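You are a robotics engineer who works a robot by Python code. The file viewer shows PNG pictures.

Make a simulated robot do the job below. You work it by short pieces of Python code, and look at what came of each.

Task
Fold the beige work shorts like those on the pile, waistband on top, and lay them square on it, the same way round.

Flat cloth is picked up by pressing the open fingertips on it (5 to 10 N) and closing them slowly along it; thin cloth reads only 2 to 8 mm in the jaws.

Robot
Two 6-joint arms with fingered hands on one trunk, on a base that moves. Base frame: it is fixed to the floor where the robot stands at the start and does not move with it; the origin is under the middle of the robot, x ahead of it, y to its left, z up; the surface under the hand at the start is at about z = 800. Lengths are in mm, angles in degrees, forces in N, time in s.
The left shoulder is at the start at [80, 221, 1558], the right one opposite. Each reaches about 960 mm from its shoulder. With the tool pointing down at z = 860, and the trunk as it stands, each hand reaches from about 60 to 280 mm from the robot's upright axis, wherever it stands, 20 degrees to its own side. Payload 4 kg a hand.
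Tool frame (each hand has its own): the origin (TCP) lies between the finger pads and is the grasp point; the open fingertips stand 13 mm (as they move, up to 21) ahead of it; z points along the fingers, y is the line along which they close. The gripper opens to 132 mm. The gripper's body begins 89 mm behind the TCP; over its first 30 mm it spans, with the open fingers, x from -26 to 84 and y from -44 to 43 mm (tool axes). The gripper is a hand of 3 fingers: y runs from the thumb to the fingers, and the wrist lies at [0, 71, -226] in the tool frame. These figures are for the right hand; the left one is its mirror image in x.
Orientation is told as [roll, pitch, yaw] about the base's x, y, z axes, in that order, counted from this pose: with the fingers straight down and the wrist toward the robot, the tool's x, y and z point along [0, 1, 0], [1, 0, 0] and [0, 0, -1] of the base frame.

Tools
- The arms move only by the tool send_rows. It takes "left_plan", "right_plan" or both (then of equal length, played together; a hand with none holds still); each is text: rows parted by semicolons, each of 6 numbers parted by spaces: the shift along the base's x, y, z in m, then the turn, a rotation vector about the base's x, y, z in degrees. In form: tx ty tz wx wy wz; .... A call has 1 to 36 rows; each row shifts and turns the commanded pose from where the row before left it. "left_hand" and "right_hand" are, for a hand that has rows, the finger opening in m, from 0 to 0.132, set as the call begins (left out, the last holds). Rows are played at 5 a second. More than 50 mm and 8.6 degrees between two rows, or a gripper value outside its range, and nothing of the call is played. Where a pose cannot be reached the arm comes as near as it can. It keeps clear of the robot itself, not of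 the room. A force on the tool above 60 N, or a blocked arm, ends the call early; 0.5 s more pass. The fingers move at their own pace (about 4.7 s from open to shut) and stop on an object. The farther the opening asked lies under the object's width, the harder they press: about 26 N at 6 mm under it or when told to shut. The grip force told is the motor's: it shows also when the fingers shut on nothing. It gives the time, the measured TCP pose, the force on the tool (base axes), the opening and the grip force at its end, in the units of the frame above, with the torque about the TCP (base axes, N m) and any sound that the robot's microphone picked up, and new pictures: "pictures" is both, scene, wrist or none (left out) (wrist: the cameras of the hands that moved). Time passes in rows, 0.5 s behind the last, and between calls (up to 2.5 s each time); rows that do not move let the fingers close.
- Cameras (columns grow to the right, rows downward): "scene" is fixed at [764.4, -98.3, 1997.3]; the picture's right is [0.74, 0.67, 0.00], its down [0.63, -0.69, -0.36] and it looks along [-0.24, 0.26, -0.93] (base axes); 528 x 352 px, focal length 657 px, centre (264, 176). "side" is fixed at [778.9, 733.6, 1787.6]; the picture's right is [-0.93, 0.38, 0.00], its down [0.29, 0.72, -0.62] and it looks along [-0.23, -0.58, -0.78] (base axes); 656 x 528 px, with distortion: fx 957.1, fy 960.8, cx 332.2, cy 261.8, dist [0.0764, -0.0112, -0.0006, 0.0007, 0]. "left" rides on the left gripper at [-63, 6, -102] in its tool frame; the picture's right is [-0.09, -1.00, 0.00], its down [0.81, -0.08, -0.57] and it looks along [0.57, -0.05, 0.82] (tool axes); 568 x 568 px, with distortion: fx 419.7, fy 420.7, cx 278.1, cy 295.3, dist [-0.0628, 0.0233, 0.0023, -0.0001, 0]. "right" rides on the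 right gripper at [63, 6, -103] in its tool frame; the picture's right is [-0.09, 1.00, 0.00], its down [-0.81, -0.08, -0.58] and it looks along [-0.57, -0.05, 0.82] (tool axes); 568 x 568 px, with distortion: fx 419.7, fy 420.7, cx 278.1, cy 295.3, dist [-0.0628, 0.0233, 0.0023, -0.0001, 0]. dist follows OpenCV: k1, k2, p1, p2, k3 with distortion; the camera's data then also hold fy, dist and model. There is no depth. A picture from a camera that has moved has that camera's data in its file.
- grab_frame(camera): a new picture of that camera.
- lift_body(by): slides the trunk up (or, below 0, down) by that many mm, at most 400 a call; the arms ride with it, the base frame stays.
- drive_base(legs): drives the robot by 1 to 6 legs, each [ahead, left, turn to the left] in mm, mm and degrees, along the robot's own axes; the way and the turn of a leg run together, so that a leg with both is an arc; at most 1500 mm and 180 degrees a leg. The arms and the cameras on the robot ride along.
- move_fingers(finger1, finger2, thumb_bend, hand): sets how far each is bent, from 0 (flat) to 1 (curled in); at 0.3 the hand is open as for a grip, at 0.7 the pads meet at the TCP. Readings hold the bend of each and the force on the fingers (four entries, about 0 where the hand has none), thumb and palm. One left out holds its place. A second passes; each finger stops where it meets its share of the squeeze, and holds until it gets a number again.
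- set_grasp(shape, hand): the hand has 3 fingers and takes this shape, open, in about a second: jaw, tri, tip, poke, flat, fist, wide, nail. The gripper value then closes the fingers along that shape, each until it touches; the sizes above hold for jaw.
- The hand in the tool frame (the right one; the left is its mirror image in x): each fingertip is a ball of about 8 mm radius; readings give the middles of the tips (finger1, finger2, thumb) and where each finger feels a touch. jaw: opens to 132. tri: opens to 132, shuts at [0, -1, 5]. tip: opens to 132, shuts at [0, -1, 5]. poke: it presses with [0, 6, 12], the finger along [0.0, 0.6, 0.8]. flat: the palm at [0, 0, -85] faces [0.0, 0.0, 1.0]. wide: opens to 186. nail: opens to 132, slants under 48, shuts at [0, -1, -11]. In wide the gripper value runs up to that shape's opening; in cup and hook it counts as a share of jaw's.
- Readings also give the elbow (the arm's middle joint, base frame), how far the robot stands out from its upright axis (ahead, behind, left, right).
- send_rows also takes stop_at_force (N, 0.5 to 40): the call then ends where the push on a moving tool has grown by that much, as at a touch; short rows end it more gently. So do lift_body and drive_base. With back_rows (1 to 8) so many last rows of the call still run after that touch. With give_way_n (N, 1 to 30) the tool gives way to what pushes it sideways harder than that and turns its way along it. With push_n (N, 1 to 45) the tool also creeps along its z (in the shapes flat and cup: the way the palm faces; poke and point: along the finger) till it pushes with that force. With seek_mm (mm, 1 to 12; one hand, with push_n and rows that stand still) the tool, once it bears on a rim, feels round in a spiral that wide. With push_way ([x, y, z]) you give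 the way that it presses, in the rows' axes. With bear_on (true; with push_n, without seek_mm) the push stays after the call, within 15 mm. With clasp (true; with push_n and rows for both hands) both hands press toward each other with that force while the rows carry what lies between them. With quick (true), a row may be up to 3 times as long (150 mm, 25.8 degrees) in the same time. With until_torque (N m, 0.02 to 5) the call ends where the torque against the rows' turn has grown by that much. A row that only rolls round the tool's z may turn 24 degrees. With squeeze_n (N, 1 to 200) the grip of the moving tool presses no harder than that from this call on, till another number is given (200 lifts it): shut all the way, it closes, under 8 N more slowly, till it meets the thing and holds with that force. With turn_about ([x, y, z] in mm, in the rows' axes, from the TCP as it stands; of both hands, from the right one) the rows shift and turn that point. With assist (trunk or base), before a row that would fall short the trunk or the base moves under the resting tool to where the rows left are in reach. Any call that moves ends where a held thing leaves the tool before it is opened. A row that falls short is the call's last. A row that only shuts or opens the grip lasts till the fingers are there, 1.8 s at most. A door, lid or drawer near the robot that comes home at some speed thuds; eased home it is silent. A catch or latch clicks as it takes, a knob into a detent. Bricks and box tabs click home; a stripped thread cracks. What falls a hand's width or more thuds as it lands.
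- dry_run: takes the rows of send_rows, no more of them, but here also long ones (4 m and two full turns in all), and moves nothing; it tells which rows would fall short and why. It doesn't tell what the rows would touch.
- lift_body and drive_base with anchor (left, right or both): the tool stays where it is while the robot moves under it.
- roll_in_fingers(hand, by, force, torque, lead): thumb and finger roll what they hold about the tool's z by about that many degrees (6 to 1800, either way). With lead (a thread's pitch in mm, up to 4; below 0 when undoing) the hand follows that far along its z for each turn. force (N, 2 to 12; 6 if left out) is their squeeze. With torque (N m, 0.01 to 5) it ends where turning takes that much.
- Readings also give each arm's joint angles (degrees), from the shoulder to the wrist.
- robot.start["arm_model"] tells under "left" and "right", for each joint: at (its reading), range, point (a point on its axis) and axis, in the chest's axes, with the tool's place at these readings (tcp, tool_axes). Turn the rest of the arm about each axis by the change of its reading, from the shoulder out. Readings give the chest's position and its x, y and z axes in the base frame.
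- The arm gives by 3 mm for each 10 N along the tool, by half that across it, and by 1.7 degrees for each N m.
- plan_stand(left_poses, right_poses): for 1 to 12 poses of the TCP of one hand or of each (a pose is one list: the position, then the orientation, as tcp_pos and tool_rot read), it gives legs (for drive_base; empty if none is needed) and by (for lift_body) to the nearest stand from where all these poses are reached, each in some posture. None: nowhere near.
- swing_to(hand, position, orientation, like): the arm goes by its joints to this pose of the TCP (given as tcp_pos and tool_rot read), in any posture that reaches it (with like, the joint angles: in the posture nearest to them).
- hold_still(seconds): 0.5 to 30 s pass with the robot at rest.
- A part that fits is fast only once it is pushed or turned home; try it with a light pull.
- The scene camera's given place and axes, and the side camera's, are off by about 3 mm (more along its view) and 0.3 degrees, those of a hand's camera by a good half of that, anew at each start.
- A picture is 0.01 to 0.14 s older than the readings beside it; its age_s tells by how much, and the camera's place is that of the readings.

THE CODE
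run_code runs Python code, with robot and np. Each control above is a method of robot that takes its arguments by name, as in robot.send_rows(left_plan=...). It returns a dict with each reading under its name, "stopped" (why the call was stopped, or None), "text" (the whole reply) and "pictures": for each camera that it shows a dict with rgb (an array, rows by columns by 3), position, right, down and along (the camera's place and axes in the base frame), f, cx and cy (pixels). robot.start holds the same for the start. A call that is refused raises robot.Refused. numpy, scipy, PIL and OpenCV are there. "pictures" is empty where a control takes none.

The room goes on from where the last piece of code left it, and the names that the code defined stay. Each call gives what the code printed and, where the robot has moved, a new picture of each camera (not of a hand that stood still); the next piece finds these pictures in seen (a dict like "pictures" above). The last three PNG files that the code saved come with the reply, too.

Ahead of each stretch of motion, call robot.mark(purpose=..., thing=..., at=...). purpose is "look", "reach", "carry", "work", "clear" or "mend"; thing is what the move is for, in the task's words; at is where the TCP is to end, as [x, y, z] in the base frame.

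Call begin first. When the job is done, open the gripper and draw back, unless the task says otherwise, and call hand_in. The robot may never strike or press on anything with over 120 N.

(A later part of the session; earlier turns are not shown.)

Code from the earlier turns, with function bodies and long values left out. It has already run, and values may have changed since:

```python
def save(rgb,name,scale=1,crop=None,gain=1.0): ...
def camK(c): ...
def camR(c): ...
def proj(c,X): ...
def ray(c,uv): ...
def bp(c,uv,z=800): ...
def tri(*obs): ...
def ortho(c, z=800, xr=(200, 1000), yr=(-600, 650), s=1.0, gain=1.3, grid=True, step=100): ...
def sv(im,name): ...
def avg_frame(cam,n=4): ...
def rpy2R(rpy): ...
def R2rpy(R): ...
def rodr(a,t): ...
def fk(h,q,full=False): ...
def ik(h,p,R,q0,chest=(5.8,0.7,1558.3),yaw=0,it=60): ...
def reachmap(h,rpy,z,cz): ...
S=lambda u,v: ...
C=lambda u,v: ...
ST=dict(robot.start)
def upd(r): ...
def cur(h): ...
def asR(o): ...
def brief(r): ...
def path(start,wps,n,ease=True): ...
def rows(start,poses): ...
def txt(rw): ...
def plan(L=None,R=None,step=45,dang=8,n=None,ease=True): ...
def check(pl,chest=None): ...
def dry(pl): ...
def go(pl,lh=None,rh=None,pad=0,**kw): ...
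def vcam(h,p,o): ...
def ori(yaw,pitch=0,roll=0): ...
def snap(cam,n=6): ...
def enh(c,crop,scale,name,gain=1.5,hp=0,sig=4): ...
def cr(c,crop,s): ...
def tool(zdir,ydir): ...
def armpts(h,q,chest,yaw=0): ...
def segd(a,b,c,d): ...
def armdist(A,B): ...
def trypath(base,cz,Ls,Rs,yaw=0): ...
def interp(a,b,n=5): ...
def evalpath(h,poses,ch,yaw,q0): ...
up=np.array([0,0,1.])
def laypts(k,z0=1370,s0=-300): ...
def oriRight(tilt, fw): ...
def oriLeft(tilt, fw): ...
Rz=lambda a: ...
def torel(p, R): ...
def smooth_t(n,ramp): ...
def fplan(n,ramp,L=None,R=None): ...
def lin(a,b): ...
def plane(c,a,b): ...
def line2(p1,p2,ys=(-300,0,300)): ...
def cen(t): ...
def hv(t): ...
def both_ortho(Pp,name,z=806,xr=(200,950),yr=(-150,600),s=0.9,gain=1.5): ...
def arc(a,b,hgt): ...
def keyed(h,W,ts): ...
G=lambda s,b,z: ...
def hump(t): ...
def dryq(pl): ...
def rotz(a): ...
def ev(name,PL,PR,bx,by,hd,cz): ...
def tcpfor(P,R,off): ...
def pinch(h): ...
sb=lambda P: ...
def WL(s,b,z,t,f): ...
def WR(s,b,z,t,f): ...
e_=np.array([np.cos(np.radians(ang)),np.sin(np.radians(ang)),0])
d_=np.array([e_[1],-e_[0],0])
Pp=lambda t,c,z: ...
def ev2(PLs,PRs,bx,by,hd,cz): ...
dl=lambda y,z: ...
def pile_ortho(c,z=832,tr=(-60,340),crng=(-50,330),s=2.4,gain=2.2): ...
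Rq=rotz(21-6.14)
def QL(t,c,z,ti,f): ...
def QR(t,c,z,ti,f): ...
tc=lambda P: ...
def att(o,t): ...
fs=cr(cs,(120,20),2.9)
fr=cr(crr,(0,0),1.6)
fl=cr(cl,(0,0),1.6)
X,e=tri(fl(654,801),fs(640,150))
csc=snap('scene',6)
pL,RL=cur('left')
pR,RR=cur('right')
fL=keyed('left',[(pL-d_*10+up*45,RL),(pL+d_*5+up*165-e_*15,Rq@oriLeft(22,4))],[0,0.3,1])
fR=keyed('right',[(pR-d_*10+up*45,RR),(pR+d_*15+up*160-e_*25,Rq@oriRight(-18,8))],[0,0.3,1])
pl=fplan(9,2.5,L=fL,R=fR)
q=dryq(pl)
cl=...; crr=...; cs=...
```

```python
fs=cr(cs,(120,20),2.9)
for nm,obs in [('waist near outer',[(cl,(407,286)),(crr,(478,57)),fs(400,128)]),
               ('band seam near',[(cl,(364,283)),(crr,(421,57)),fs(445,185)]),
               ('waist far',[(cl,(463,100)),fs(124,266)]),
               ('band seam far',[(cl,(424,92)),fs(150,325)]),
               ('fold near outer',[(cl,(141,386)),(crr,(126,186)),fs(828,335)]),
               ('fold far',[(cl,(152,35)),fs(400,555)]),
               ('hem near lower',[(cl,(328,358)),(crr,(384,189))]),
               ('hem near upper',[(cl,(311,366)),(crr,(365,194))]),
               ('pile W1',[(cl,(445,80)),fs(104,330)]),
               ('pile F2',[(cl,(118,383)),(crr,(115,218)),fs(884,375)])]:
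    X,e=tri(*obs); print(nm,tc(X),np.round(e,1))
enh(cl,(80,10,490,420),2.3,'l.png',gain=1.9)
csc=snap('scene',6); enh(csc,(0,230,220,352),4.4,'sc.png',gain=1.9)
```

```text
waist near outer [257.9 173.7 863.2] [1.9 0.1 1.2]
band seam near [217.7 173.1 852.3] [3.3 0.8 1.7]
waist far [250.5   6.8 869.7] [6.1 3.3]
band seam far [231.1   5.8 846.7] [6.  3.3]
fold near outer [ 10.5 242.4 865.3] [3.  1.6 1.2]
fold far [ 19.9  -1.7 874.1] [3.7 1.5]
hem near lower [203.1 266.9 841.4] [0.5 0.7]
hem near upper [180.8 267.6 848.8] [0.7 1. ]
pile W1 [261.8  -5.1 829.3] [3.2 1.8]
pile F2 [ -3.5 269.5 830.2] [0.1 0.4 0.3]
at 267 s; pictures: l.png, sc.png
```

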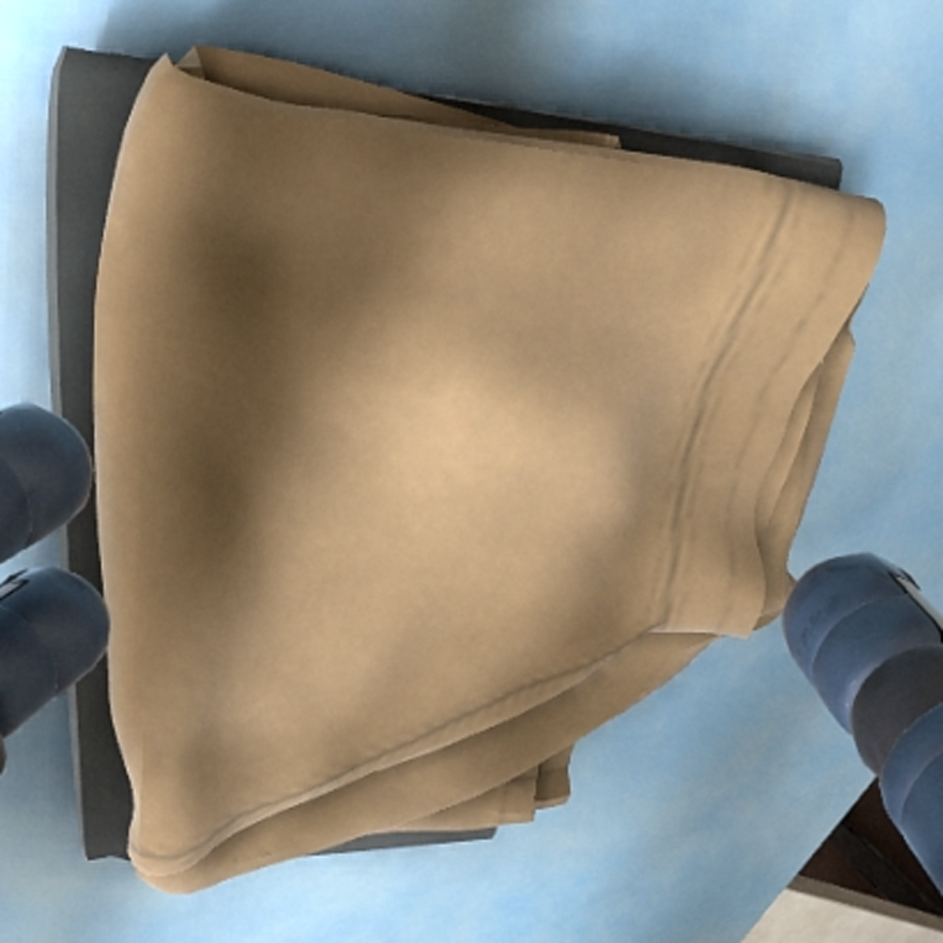

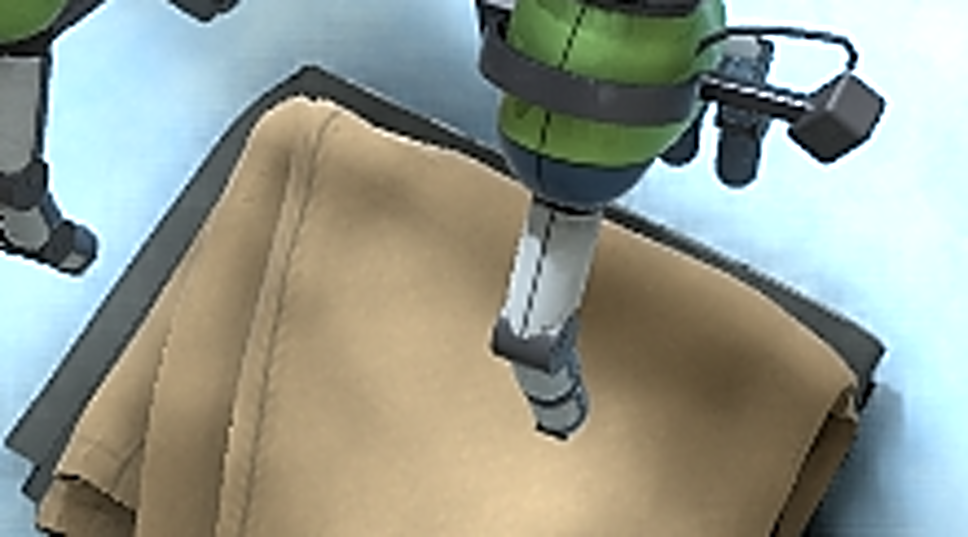

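Request:
hand_in()

```text
Handed in.
```

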